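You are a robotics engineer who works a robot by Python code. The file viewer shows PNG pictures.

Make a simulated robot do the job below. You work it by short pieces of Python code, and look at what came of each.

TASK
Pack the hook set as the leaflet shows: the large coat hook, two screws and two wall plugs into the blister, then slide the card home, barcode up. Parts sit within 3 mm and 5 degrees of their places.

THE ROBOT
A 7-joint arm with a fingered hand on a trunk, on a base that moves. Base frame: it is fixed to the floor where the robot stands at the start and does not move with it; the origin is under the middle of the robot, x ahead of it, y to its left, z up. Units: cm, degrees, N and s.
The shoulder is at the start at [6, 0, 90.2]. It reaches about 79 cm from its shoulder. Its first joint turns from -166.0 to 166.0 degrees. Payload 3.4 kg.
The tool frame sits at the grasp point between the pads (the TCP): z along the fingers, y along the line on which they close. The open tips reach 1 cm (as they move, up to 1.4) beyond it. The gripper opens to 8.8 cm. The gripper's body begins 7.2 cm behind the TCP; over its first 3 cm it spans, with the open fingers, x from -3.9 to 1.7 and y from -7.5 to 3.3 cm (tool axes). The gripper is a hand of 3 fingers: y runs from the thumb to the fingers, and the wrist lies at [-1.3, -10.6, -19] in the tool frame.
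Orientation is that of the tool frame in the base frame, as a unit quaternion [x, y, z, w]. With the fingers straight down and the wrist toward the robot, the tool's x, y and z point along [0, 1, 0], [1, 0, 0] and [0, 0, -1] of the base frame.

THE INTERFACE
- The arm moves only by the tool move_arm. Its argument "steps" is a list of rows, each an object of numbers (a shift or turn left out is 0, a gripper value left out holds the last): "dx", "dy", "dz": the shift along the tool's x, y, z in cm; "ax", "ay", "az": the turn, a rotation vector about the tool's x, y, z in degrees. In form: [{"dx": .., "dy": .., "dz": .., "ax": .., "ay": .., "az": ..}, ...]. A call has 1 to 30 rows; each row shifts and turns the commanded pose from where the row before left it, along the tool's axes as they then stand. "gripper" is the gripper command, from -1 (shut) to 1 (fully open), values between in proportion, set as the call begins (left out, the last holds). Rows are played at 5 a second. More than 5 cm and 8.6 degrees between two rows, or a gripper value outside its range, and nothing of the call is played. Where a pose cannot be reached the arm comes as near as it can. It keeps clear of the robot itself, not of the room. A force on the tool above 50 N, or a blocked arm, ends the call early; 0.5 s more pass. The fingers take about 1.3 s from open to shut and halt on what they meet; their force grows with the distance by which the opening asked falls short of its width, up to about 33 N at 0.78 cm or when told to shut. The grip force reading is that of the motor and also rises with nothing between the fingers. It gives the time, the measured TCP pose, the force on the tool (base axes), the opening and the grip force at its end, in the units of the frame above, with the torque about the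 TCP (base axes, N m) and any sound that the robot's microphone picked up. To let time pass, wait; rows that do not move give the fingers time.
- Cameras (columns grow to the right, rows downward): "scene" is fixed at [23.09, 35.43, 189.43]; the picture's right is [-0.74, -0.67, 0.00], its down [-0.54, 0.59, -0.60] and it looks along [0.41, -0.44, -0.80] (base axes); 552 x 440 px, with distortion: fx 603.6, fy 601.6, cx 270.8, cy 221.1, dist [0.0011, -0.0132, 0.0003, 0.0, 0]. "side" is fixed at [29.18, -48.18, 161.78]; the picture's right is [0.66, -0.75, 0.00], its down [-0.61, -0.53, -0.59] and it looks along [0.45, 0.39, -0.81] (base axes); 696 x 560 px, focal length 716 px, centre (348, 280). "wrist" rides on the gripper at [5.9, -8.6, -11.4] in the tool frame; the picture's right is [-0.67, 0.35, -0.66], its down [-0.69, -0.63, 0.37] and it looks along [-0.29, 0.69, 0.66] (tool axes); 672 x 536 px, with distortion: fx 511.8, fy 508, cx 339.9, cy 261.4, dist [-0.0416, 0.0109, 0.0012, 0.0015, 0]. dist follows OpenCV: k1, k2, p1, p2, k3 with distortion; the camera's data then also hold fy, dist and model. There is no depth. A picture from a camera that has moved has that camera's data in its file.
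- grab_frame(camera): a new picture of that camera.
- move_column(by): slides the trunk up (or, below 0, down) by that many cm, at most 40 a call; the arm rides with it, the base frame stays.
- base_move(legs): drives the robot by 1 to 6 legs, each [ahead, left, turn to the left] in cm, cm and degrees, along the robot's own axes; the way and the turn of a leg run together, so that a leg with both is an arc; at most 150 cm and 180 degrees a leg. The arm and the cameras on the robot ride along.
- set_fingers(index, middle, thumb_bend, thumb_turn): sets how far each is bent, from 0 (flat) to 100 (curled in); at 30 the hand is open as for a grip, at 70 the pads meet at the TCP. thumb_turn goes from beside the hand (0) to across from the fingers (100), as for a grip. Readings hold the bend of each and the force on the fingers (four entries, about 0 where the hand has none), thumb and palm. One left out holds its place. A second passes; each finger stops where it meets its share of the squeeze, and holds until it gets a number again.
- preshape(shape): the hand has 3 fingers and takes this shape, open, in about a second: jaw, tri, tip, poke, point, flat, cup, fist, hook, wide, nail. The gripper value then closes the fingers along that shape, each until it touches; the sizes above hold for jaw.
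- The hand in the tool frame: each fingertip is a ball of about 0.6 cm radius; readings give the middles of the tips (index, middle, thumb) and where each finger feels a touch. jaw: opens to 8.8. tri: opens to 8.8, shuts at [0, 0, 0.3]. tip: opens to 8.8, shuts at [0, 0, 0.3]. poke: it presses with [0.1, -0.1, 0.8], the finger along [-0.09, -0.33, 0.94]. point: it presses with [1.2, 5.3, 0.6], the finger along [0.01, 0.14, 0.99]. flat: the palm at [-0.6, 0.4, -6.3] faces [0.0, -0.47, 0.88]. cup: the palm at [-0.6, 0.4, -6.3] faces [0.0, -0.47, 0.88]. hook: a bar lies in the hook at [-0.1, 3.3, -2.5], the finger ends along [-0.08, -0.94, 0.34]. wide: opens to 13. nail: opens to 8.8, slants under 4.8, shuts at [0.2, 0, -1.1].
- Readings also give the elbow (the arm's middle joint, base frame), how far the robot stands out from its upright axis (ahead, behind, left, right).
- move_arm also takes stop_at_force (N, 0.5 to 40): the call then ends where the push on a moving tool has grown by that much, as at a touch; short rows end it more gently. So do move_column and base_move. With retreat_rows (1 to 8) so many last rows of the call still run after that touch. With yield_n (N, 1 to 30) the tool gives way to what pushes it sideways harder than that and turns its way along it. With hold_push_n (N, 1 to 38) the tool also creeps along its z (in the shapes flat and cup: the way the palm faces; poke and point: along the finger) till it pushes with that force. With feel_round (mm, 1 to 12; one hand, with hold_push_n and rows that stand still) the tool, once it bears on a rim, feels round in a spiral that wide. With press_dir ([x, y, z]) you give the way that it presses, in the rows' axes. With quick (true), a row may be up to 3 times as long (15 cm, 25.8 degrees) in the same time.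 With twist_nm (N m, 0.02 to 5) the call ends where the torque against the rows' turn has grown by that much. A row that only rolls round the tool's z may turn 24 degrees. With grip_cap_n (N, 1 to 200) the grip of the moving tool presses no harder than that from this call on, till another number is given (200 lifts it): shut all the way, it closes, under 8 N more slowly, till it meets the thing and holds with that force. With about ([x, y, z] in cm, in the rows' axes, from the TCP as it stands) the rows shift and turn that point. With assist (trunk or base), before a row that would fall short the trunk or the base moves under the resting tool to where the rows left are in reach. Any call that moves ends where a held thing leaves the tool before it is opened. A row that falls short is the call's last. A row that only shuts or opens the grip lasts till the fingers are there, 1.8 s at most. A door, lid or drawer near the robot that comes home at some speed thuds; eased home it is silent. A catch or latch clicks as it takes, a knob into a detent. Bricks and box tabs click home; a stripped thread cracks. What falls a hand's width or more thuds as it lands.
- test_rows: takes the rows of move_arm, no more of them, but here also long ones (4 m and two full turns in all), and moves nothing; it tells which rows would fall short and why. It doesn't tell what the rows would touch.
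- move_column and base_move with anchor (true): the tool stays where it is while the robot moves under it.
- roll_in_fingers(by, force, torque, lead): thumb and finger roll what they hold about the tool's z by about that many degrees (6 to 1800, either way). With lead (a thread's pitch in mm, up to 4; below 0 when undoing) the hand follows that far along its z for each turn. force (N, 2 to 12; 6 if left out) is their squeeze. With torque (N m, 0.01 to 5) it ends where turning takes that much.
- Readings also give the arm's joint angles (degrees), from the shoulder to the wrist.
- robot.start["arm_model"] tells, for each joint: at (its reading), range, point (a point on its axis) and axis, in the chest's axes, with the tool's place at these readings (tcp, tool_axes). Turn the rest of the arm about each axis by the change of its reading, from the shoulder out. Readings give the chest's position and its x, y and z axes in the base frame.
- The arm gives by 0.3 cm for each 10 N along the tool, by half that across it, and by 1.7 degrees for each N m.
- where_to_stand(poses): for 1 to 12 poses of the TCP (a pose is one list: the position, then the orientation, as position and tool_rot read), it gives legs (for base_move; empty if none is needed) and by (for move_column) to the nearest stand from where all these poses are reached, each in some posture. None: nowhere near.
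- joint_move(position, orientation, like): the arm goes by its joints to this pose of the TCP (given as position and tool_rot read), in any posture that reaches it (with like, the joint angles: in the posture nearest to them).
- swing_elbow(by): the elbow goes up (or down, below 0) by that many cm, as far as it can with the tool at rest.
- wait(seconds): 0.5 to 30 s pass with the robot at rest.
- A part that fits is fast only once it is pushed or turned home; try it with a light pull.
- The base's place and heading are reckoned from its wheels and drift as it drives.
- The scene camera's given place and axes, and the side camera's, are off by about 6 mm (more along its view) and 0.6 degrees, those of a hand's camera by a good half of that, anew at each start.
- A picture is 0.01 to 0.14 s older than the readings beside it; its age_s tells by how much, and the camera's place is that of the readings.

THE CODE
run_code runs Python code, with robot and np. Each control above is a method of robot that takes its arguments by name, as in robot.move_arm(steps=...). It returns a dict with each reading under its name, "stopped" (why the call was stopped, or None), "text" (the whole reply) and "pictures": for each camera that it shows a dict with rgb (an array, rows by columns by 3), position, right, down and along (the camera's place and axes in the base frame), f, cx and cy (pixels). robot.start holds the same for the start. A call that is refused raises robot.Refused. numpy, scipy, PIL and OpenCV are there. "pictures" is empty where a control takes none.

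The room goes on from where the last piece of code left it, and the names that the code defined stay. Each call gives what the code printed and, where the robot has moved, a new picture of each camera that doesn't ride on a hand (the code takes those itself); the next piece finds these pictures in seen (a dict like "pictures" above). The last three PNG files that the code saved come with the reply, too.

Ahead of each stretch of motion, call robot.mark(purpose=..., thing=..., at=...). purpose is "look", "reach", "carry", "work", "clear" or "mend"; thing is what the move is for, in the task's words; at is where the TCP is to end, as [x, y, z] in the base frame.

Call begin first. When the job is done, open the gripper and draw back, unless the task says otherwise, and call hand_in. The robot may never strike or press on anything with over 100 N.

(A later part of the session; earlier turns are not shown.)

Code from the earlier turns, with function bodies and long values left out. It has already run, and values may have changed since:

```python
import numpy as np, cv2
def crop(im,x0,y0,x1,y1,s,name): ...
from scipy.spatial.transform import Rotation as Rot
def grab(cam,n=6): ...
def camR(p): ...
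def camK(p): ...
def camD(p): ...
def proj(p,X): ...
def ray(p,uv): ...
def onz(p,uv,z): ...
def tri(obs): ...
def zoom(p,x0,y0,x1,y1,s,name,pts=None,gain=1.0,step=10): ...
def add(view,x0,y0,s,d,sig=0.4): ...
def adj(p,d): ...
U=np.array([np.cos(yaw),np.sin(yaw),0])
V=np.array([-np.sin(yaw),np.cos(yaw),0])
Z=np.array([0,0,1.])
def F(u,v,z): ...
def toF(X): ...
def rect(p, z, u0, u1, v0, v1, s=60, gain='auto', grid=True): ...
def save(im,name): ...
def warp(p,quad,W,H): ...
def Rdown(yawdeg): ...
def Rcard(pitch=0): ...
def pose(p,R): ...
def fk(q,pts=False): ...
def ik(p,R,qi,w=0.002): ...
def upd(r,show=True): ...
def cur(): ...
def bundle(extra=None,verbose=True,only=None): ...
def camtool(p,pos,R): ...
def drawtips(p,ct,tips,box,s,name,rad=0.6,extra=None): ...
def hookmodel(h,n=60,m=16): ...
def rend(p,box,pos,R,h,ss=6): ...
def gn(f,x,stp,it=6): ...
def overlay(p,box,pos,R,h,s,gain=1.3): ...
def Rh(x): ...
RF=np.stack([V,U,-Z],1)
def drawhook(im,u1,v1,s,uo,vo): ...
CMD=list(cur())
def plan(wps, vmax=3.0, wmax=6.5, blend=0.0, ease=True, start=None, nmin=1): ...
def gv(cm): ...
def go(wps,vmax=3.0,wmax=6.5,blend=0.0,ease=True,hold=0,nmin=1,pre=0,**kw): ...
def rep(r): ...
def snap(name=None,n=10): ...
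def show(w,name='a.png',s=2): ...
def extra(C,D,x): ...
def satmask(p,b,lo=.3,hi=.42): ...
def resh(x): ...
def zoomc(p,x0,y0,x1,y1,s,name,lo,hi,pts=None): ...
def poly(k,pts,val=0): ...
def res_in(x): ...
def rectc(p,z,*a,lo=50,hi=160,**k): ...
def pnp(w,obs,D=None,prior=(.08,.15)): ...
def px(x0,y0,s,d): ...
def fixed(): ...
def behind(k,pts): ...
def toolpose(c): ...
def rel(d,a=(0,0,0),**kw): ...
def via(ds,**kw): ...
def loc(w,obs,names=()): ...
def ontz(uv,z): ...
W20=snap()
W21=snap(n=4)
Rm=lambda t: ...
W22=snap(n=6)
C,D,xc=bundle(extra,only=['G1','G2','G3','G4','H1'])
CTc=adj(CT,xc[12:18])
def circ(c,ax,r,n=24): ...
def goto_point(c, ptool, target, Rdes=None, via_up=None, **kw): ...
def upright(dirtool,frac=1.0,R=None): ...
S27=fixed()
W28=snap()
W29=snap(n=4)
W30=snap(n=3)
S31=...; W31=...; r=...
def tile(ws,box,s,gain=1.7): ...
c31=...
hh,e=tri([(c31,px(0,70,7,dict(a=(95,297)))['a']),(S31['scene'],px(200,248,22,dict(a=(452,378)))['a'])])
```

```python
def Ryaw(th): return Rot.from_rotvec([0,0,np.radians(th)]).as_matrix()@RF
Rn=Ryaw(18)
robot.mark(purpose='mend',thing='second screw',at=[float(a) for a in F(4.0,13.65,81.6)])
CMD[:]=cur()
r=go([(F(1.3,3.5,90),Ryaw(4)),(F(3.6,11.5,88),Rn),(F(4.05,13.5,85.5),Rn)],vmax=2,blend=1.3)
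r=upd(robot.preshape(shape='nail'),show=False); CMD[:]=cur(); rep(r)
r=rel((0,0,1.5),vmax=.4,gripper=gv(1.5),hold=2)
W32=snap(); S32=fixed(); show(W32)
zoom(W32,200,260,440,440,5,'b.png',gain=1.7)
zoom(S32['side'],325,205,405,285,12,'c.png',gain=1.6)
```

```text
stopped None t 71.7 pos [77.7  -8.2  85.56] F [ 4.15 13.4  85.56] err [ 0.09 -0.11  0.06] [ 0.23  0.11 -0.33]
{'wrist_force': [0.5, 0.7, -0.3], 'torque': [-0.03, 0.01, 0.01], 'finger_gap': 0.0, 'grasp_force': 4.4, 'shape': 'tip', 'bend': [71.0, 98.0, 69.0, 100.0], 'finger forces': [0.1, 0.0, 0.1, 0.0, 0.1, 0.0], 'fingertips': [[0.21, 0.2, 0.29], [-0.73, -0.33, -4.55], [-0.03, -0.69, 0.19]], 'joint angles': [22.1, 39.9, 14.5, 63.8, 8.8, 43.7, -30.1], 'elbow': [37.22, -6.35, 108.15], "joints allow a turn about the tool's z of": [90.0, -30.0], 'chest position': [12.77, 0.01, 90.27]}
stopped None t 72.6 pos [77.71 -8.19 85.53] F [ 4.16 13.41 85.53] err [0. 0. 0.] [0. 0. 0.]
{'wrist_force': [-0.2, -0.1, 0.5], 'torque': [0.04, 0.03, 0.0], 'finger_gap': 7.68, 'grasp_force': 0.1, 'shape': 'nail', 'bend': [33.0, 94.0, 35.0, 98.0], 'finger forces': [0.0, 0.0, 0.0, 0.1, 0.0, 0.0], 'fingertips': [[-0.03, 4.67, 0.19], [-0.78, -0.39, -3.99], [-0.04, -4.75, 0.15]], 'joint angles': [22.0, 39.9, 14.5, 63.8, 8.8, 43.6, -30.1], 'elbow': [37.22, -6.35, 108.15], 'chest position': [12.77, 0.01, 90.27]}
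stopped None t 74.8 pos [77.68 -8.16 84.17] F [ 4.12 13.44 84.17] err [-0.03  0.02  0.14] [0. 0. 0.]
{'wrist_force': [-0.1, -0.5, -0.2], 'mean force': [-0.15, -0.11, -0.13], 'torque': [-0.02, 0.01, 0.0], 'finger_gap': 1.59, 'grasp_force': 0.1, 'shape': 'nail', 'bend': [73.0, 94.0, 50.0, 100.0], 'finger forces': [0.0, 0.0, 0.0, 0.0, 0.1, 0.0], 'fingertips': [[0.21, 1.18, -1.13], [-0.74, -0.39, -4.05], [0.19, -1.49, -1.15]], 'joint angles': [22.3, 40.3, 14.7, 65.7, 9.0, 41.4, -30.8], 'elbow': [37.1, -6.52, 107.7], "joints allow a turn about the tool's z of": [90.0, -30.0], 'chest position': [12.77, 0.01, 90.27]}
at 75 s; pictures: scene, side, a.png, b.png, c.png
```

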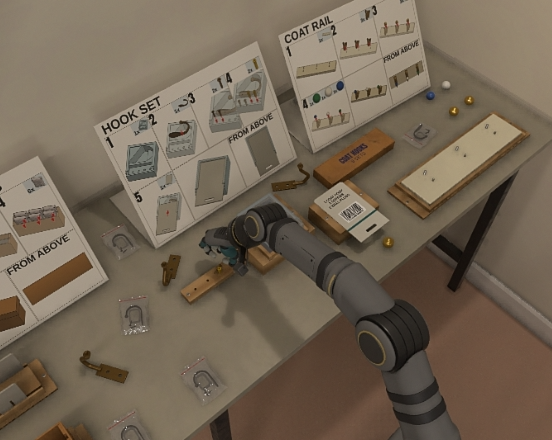

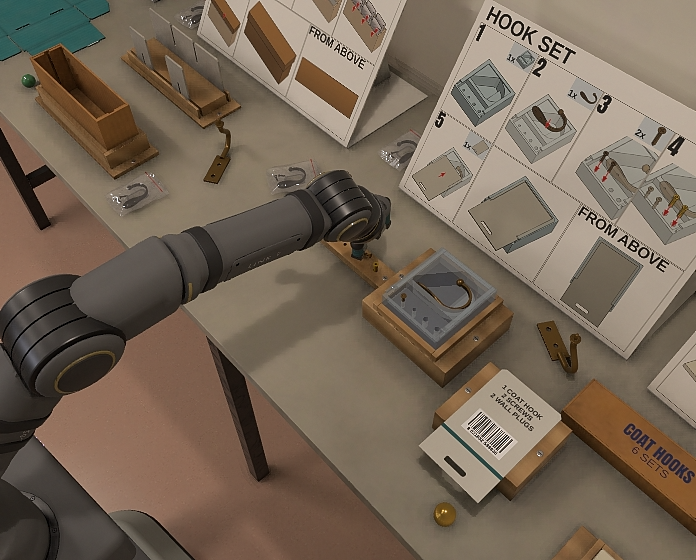

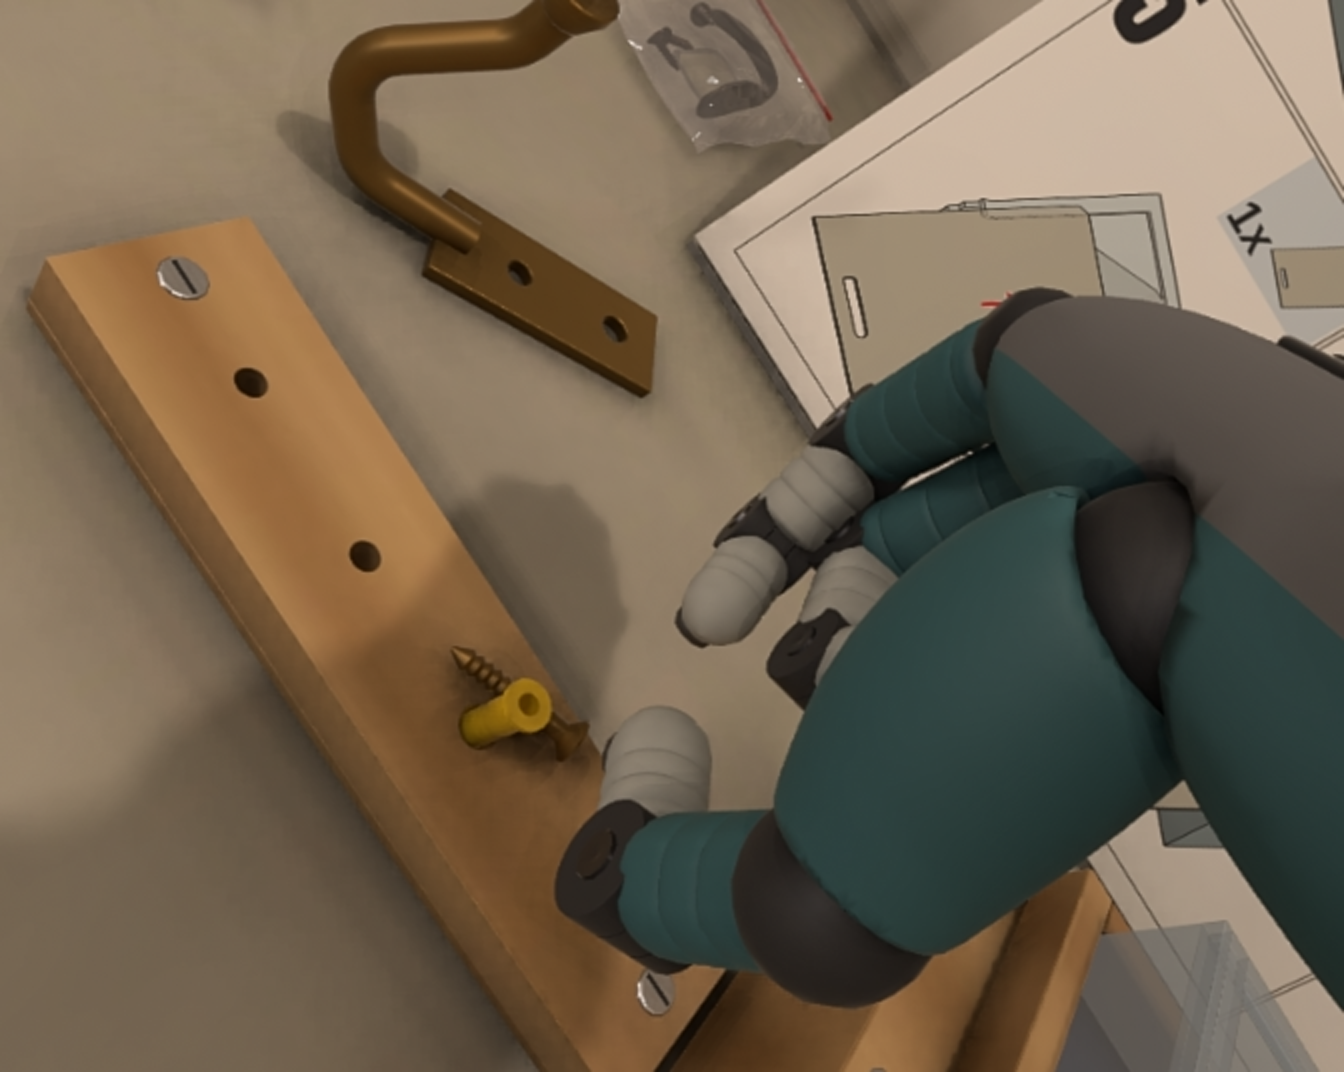

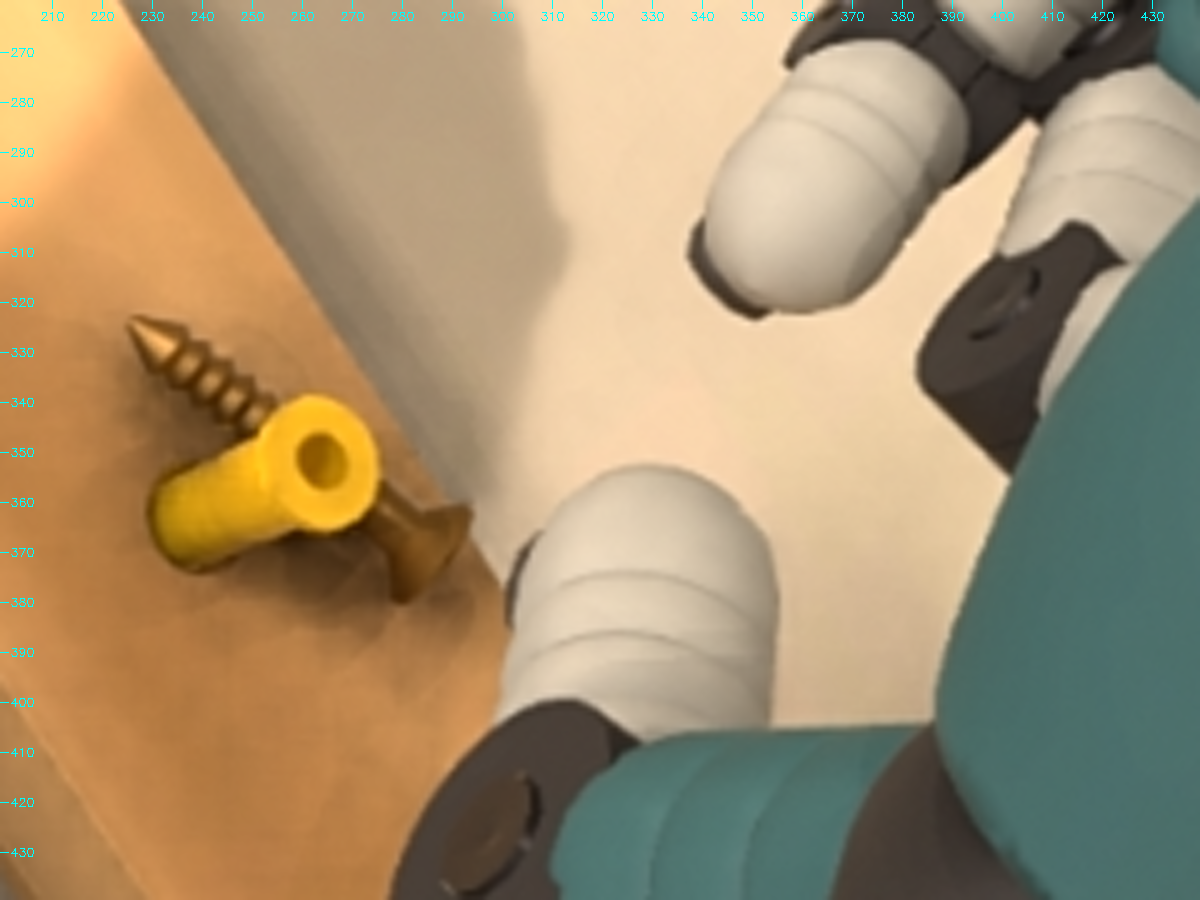

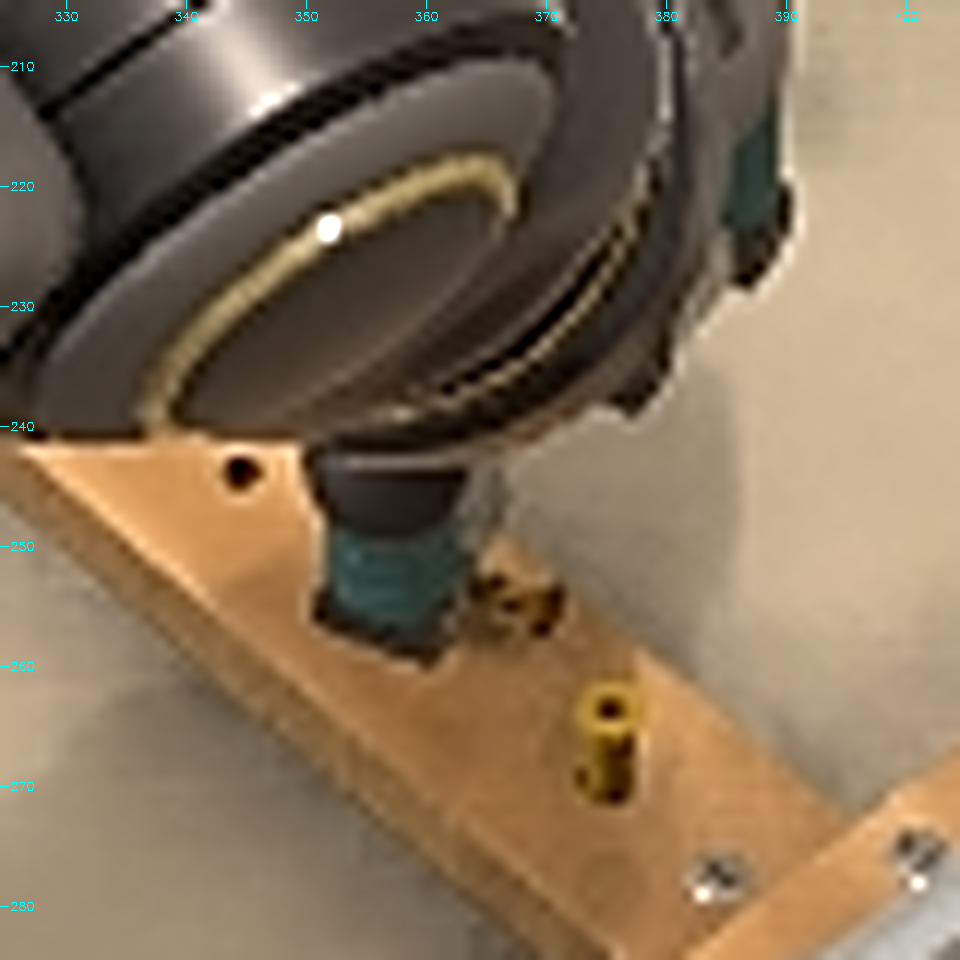

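```python
import inspect
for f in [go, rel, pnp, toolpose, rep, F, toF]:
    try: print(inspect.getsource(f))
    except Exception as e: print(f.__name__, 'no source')
obs=px(0,0,2,dict(hA=(183,277),hfl=(250,218),hnl=(47,258),q1=(251,382),hB=(657,991)))
obs.update(px(200,260,5,dict(p1=(322,461))))
c32=loc(W32,obs,['p1','p2'])
show(W32,'a.png',2)
zoom(W32,200,260,400,420,5,'b.png',gain=1.3)
```

```text
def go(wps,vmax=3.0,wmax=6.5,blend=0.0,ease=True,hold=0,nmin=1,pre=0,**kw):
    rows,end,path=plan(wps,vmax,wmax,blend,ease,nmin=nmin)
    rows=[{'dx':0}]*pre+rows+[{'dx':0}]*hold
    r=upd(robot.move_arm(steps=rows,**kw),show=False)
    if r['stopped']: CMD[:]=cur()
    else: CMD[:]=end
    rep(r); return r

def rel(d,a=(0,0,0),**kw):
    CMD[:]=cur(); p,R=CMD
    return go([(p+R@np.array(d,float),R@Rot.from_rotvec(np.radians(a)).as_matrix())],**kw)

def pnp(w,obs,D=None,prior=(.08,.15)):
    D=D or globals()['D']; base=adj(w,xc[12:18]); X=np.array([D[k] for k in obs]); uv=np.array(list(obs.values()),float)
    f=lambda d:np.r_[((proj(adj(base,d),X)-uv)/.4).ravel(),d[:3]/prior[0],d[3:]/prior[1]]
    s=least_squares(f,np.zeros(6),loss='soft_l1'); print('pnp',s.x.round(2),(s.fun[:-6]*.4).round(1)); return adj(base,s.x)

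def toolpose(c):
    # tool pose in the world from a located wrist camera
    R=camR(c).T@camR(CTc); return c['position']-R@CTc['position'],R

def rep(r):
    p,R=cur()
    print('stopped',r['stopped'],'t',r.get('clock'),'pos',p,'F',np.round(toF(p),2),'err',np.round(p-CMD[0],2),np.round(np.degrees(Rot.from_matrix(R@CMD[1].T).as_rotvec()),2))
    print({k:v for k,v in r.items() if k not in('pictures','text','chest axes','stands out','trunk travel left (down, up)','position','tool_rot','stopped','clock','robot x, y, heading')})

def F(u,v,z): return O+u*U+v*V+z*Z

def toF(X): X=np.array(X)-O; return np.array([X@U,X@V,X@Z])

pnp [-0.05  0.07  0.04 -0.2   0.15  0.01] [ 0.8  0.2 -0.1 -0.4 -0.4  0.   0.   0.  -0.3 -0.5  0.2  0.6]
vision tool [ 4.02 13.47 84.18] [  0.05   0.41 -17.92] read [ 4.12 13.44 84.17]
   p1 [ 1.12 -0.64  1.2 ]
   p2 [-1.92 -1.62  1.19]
at 75 s; pictures: a.png, b.png
```

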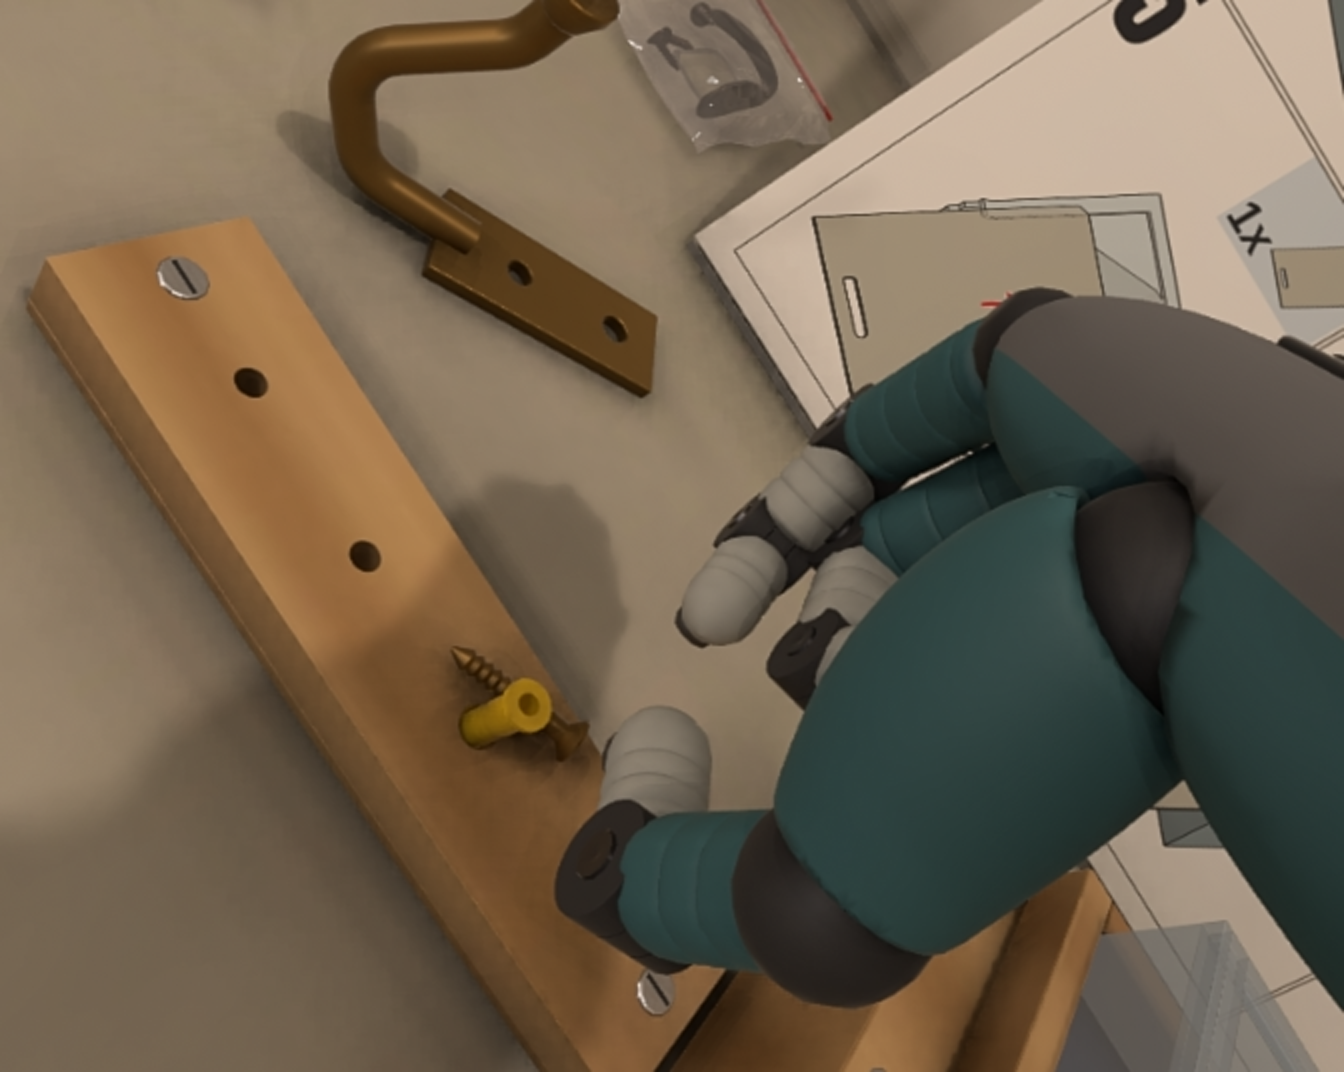

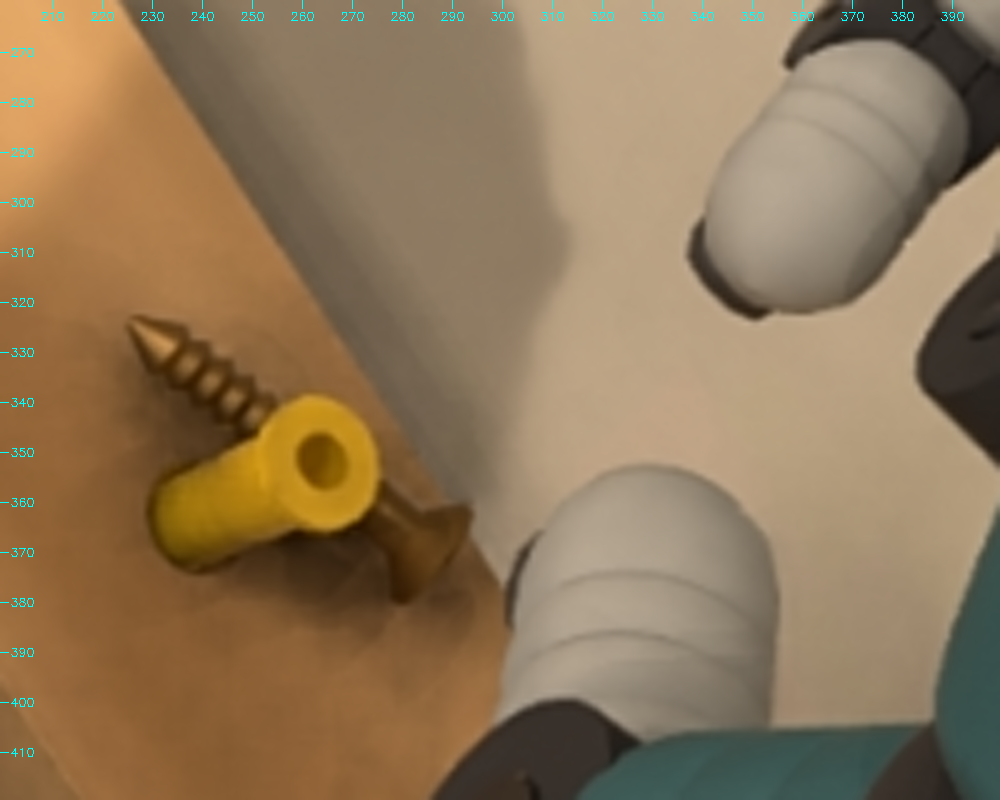

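```python
o=px(200,260,5,dict(pt=(127,320),hd=(437,553),r1=(470,505),r2=(400,603),pb=(200,520)))
Ppt=onz(c32,o['pt'],81.76); Phd=onz(c32,o['hd'],82.0)
print(toF(Ppt).round(2),toF(Phd).round(2),np.linalg.norm(Ppt-Phd))
ax_=(Ppt-Phd)/np.linalg.norm(Ppt-Phd); print('yaw of axis from V',np.degrees(np.arctan2(-ax_@U,ax_@V)))
pv,Rv=c32['tool']
for k,X in dict(pt=Ppt,hd=Phd,p1=D['p1'],p2=D['p2']).items(): print(k,(Rv.T@(X-pv)).round(2))
S=fixed()
for k in S:
    uv=proj(S[k],[Phd])[0].astype(int); print(k,uv)
    zoom(S[k],uv[0]-45,uv[1]-45,uv[0]+45,uv[1]+45,10,k+'.png',gain=1.3,pts=proj(S[k],[Phd,Ppt,D['p1'],D['p2']]))
```

```text
[ 3.32 15.65 81.76] [ 4.13 13.28 82.  ] 2.5099907151641014
yaw of axis from V 18.783472331253385
pt [2.27 0.01 2.44]
hd [-0.23  0.05  2.18]
p1 [ 1.12 -0.64  1.2 ]
p2 [-1.92 -1.62  1.19]
side [370 255]
scene [220 264]
at 75 s; pictures: side.png, scene.png
```

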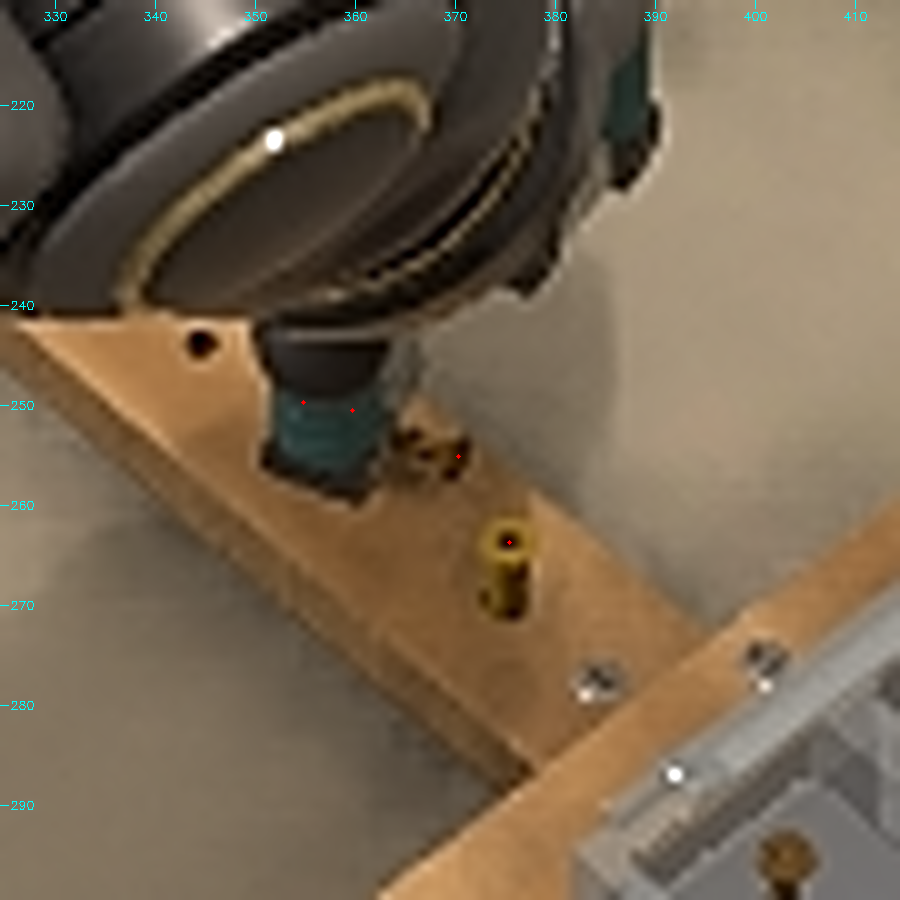

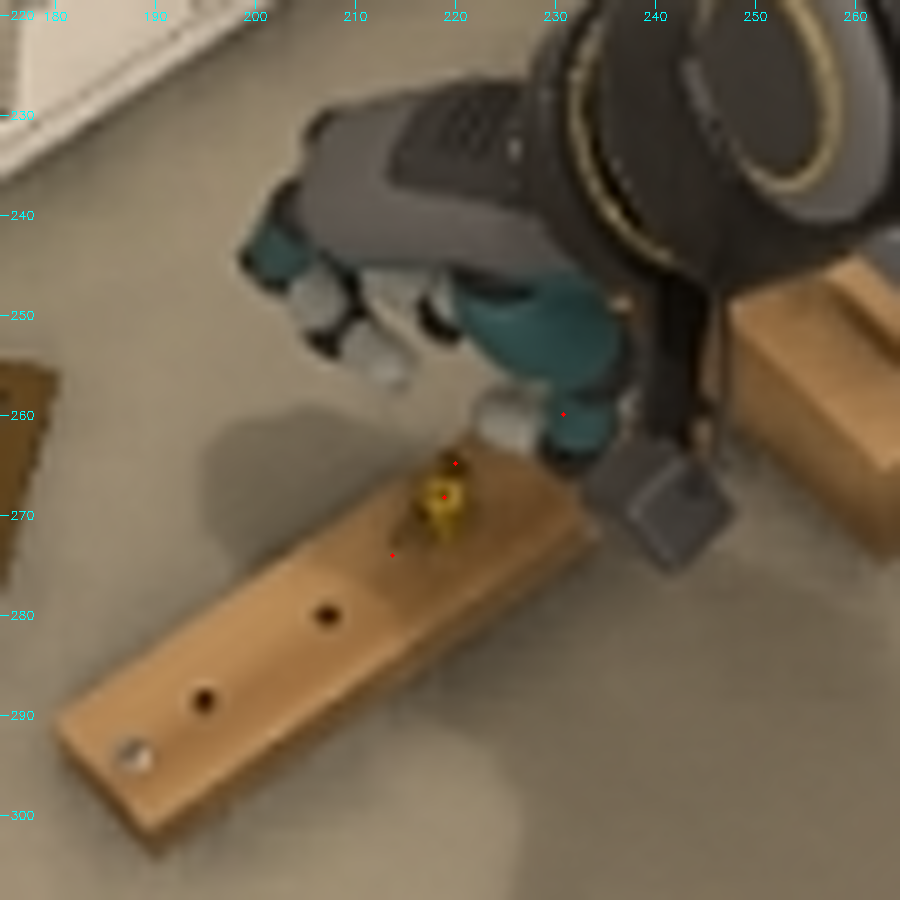

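```python
def onx(ct,uv,x):
    d=ray(ct,uv); return ct['position']+d*(x-ct['position'][0])/d[0]
o=px(200,260,5,dict(a=(689,255),m=(712,297),b=(757,320),t1=(505,615),t2=(520,555),t3=(542,532)))
for k in o:
    print(k,[onx(CTc,o[k],x).round(2) for x in(-0.1,0.2,0.5)])
drawtips(W32,CTc,[W32['tips'][0],W32['tips'][2]],(280,260,400,420),7,'a.png')
```

```text
a [array([-0.1 ,  1.99,  0.59]), array([ 0.2 ,  1.45, -0.01]), array([ 0.5 ,  0.9 , -0.62])]
m [array([-0.1 ,  1.37,  0.04]), array([ 0.2 ,  0.86, -0.53]), array([ 0.5 ,  0.35, -1.11])]
b [array([-0.1 ,  0.91, -0.61]), array([ 0.2 ,  0.43, -1.15]), array([ 0.5 , -0.06, -1.69])]
t1 [array([-0.1 , -0.96,  0.64]), array([ 0.2 , -1.35,  0.04]), array([ 0.5 , -1.74, -0.57])]
t2 [array([-0.1 , -0.47,  0.82]), array([ 0.2 , -0.88,  0.21]), array([ 0.5 , -1.3 , -0.41])]
t3 [array([-0.1 , -0.33,  0.7 ]), array([ 0.2 , -0.75,  0.09]), array([ 0.5 , -1.17, -0.52])]
at 75 s; pictures: a.png
```

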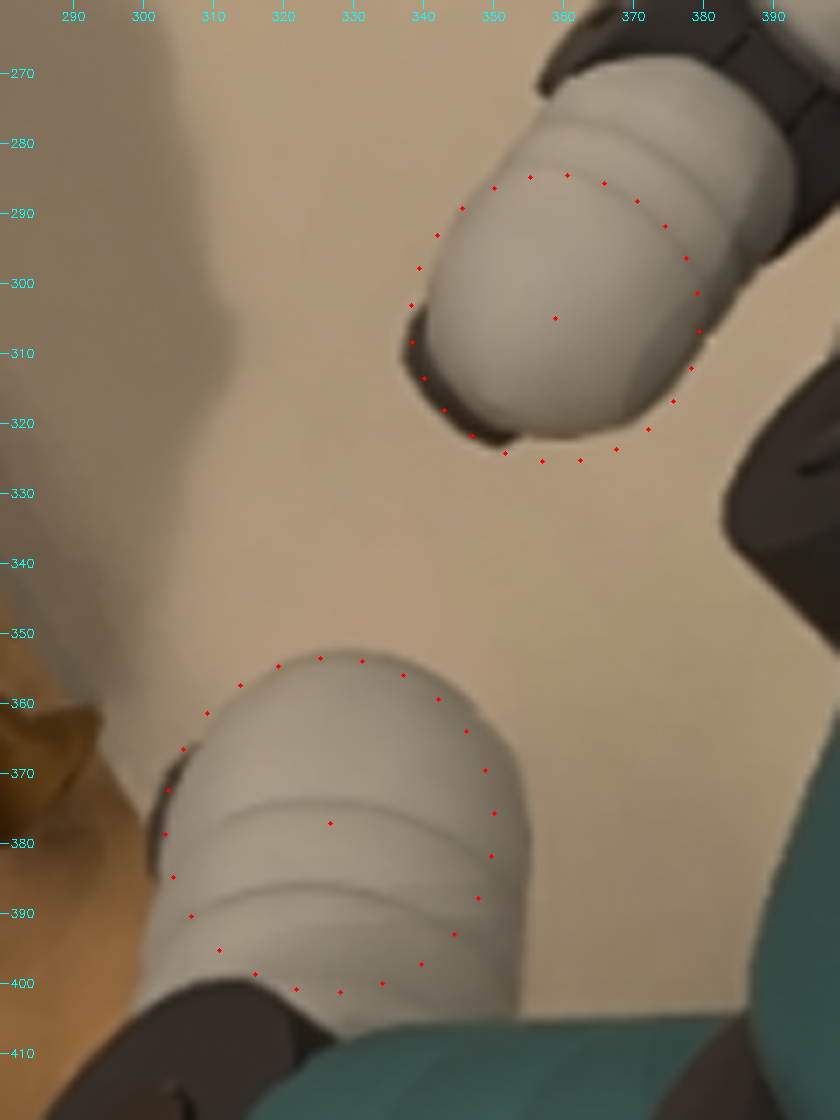

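```python
robot.mark(purpose='mend',thing='second screw',at=[float(x) for x in F(4.02,13.48,81.1).round(2)])
c=c32
pv,Rv=c['tool']
r=goto_point(c,np.zeros(3),pv+Rv@np.array([0.0,0.0,0.0])-Z*2.55,Ryaw(18),vmax=0.8,gripper=gv(1.2),hold=2)
W33=snap('W33'); show(W33,'a.png',2); zoom(W33,240,260,440,420,5,'b.png',gain=1.4)
```

```text
shift [-0.02 -0.    2.55] turn [ 0.  -0.4 -0.1]
stopped None t 76.3 pos [77.59 -8.11 81.52] F [ 4.03 13.48 81.52] err [-0.09  0.06 -0.1 ] [ 0.42 -0.1  -0.08]
{'wrist_force': [0.1, 0.5, 0.2], 'mean force': [0.26, 0.03, 0.29], 'torque': [-0.01, -0.01, 0.01], 'finger_gap': 1.16, 'grasp_force': 0.1, 'shape': 'nail', 'bend': [73.0, 93.0, 50.0, 100.0], 'finger forces': [0.0, 0.1, 0.0, 0.0, 0.0, 0.1], 'fingertips': [[0.16, 1.22, -1.1], [-0.78, -0.26, -4.0], [0.2, -1.36, -1.11]], 'joint angles': [22.8, 41.8, 15.2, 68.4, 9.4, 37.5, -32.1], 'elbow': [37.34, -6.76, 107.26], "joints allow a turn about the tool's z of": [90.0, -40.0], 'chest position': [12.77, 0.01, 90.27]}
at 76 s; pictures: scene, side, a.png, b.png
```

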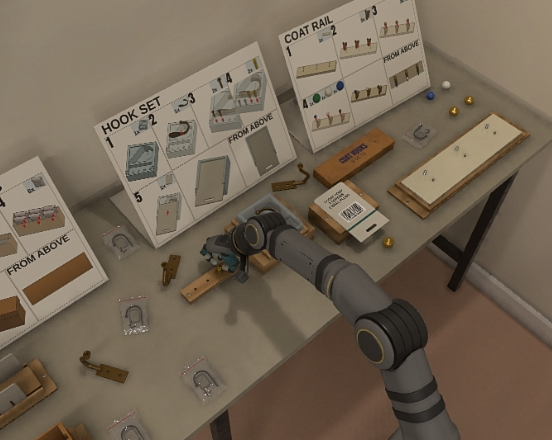

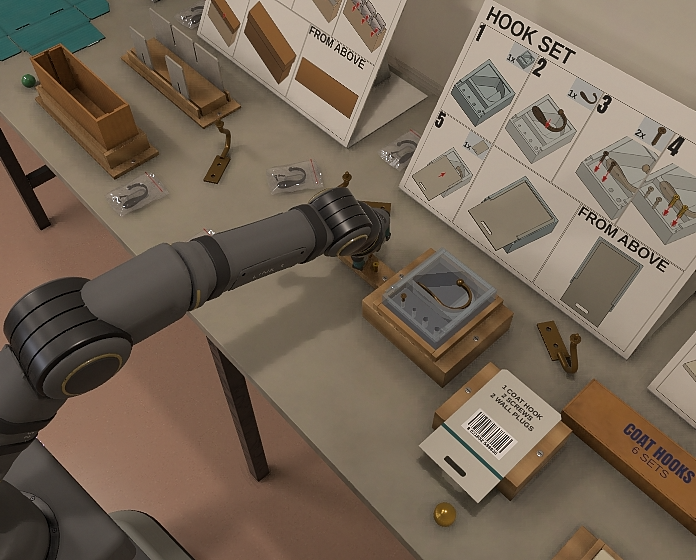

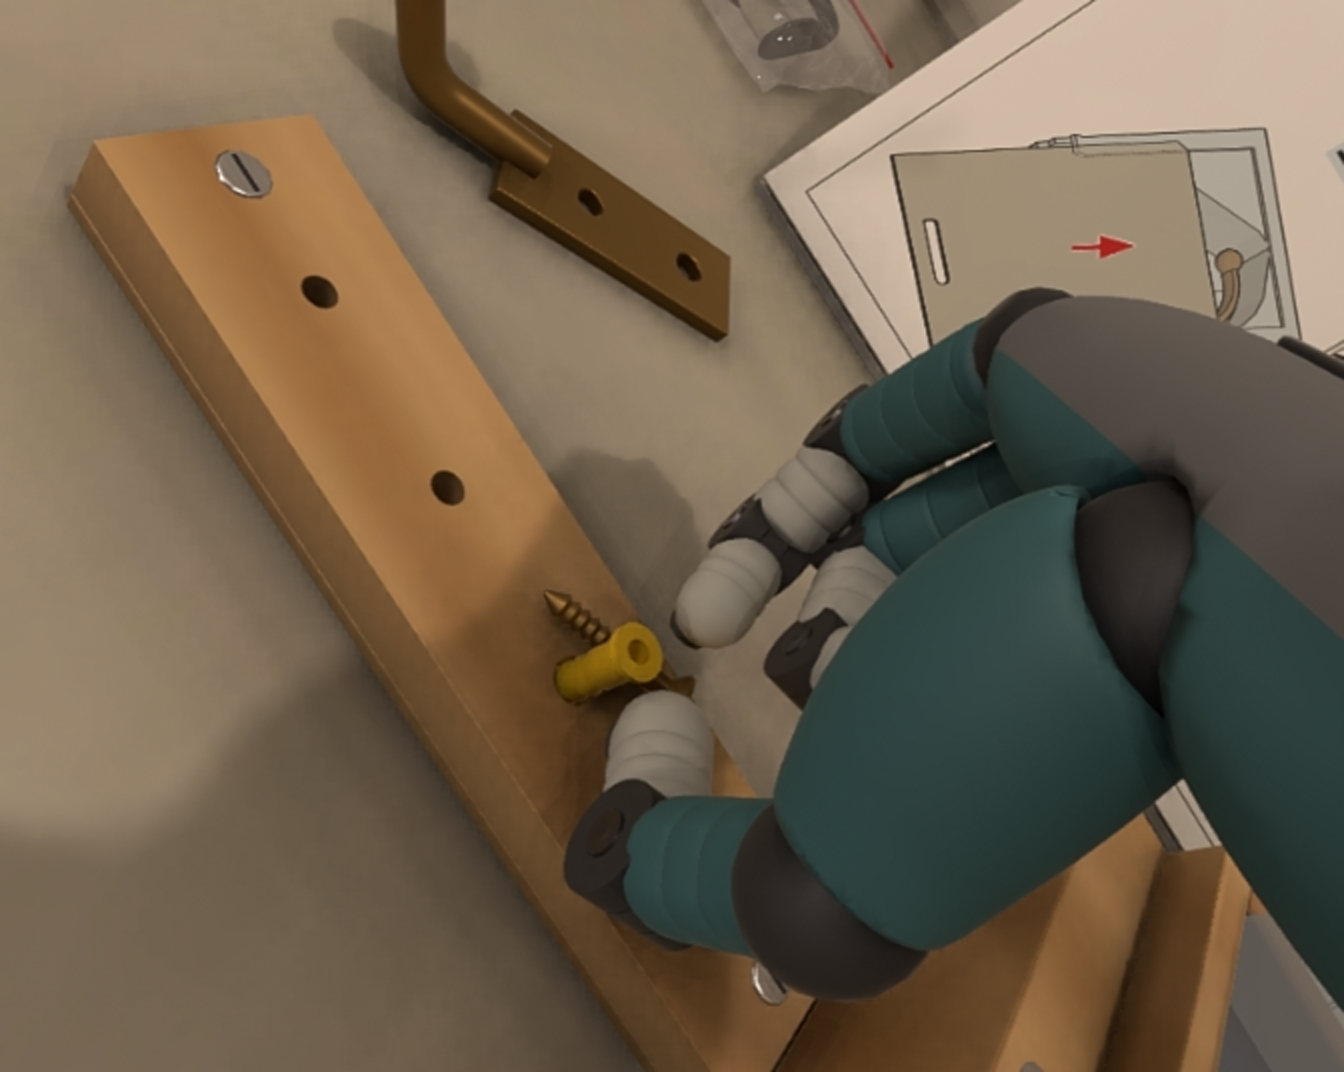

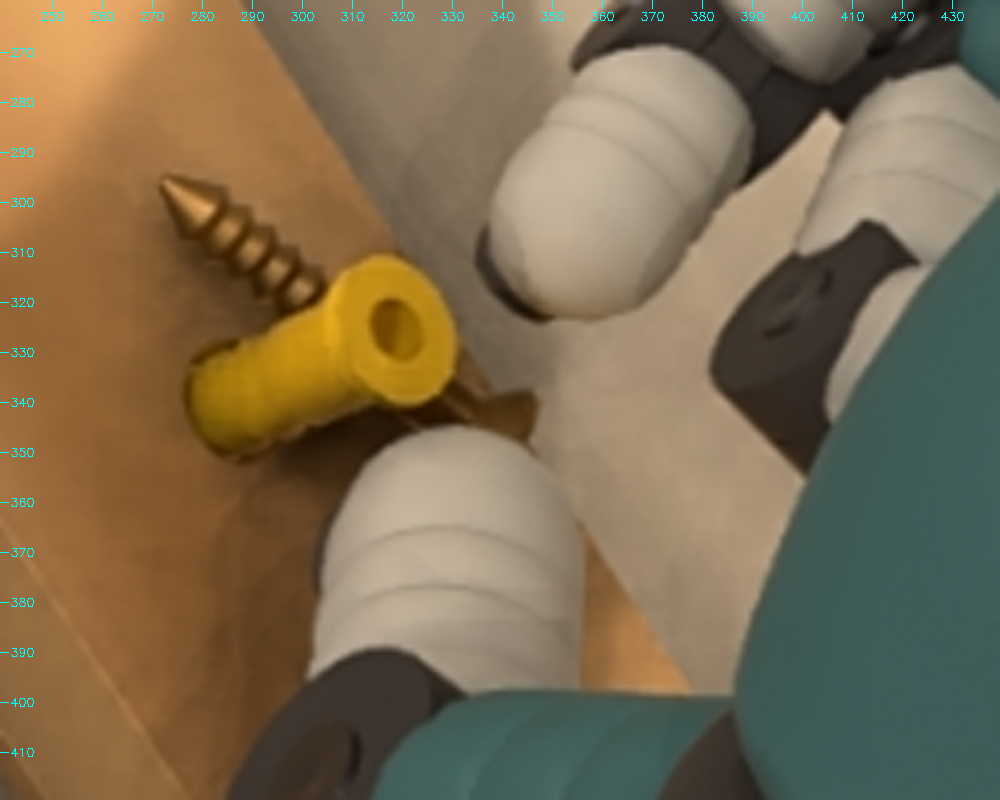

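```python
D['q2']=D.get('q2',F(3.06,17.55,81.62))
obs=px(0,0,2,dict(hA=(244,174),hfl=(312,115),hnl=(95,141),q1=(319,291)))
obs.update(px(240,260,5,dict(p1=(396,329))))
c33=loc(W33,obs,['p1','p2','q2'])
pv,Rv=c33['tool']
print('q2 seen',toF(onz(c33,px(0,0,2,dict(a=(447,487)))['a'],81.62)).round(2))
o=px(240,260,5,dict(pt=(161,178),r1=(533,392)))
Ppt2=onz(c33,o['pt'],81.76); print(toF(Ppt2).round(2))
print('tri',toF(tri([(c33,o['pt']),(c32,px(200,260,5,dict(a=(127,320)))['a'])])[0]).round(2))
for k,X in dict(pt=Ppt,hd=Phd,edge=F(4.75,13.8,81.62)).items(): print(k,(Rv.T@(X-pv)).round(2))
zoom(W33,240,260,440,420,5,'b.png',gain=1.4,pts=list(proj(c33,[Phd,Ppt,F(4.75,13,81.62),F(4.75,14,81.62),F(4.75,15,81.62),F(4.75,16,81.62)]))+list(proj(CTc,[W33['tips'][0],W33['tips'][2]])))
```

```text
pnp [-0.16 -0.14  0.01 -0.09  0.02 -0.09] [ 0.4 -0.3  0.1  0.1 -0.8  0.2  0.2  0.  -0.3 -0.1]
vision tool [ 3.98 13.42 81.63] [ -0.05   0.27 -17.7 ] read [ 4.03 13.48 81.52]
   p1 [ 1.16 -0.58 -1.35]
   p2 [-1.88 -1.56 -1.35]
   q2 [4.21 0.38 0.03]
q2 seen [ 3.04 17.56 81.62]
[ 3.35 15.62 81.76]
tri [ 3.21 15.64 81.92]
pt [ 2.32  0.06 -0.12]
hd [-0.18  0.1  -0.37]
edge [0.12 0.85 0.01]
at 76 s; pictures: b.png
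```

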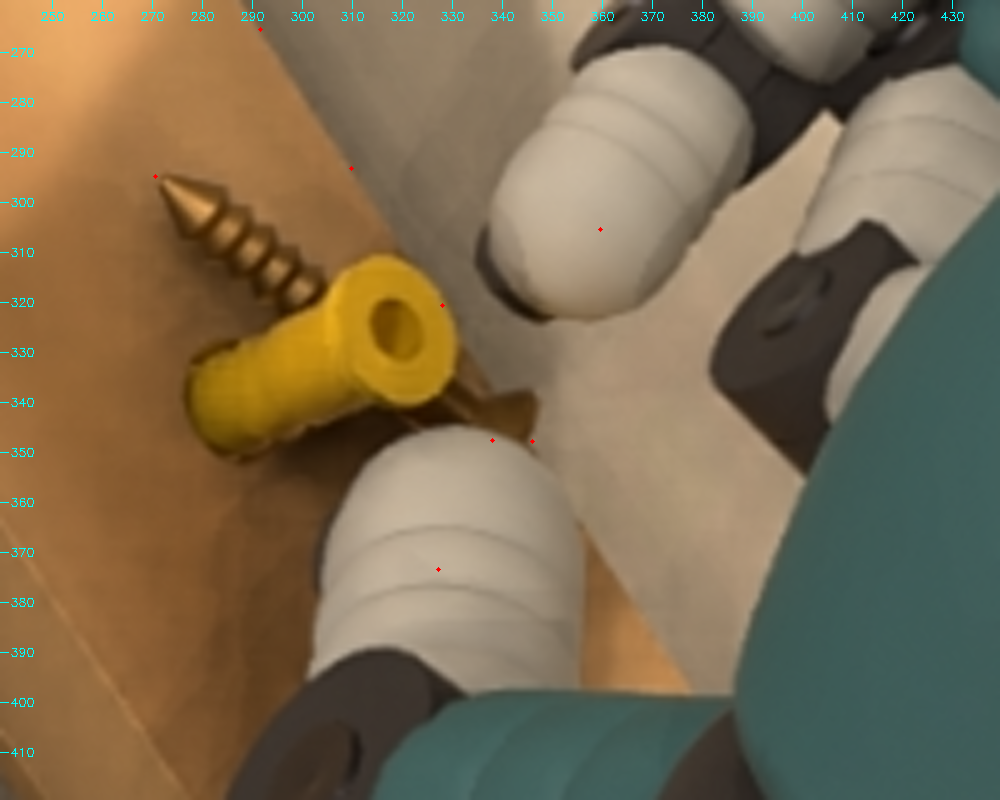

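```python
p,R=CMD[0].copy(),CMD[1].copy()
r=go([(p+R@np.array([0.09,-0.13,0.25]),R),(p+R@np.array([0.09,-0.13,0.8]),R)],vmax=0.14,ease=False,stop_at_force=2.5)
W34=snap('W34'); show(W34,'a.png',2); zoom(W34,240,260,440,420,5,'b.png',gain=1.4)
```

```text
stopped None t 78.1 pos [77.63 -8.23 81.01] F [ 4.08 13.37 81.01] err [ 0.1  -0.12  0.19] [ 0.42 -0.1  -0.08]
{'wrist_force': [-1.0, -0.5, 2.0], 'torque': [0.01, 0.0, -0.01], 'finger_gap': 1.2, 'grasp_force': 0.1, 'shape': 'nail', 'bend': [73.0, 93.0, 50.0, 100.0], 'finger forces': [1.4, 0.0, 0.0, 0.0, 0.3, 0.0], 'fingertips': [[0.29, 1.26, -1.1], [-0.78, -0.26, -4.0], [0.2, -1.36, -1.11]], 'touch': [[0.61, 0.8, -0.47], None, None], 'joint angles': [22.9, 42.0, 15.3, 69.2, 9.5, 36.5, -32.4], 'elbow': [37.31, -6.5, 107.2], "joints allow a turn about the tool's z of": [90.0, -40.0], 'chest position': [12.75, 0.01, 90.28]}
at 78 s; pictures: scene, side, a.png, b.png
```

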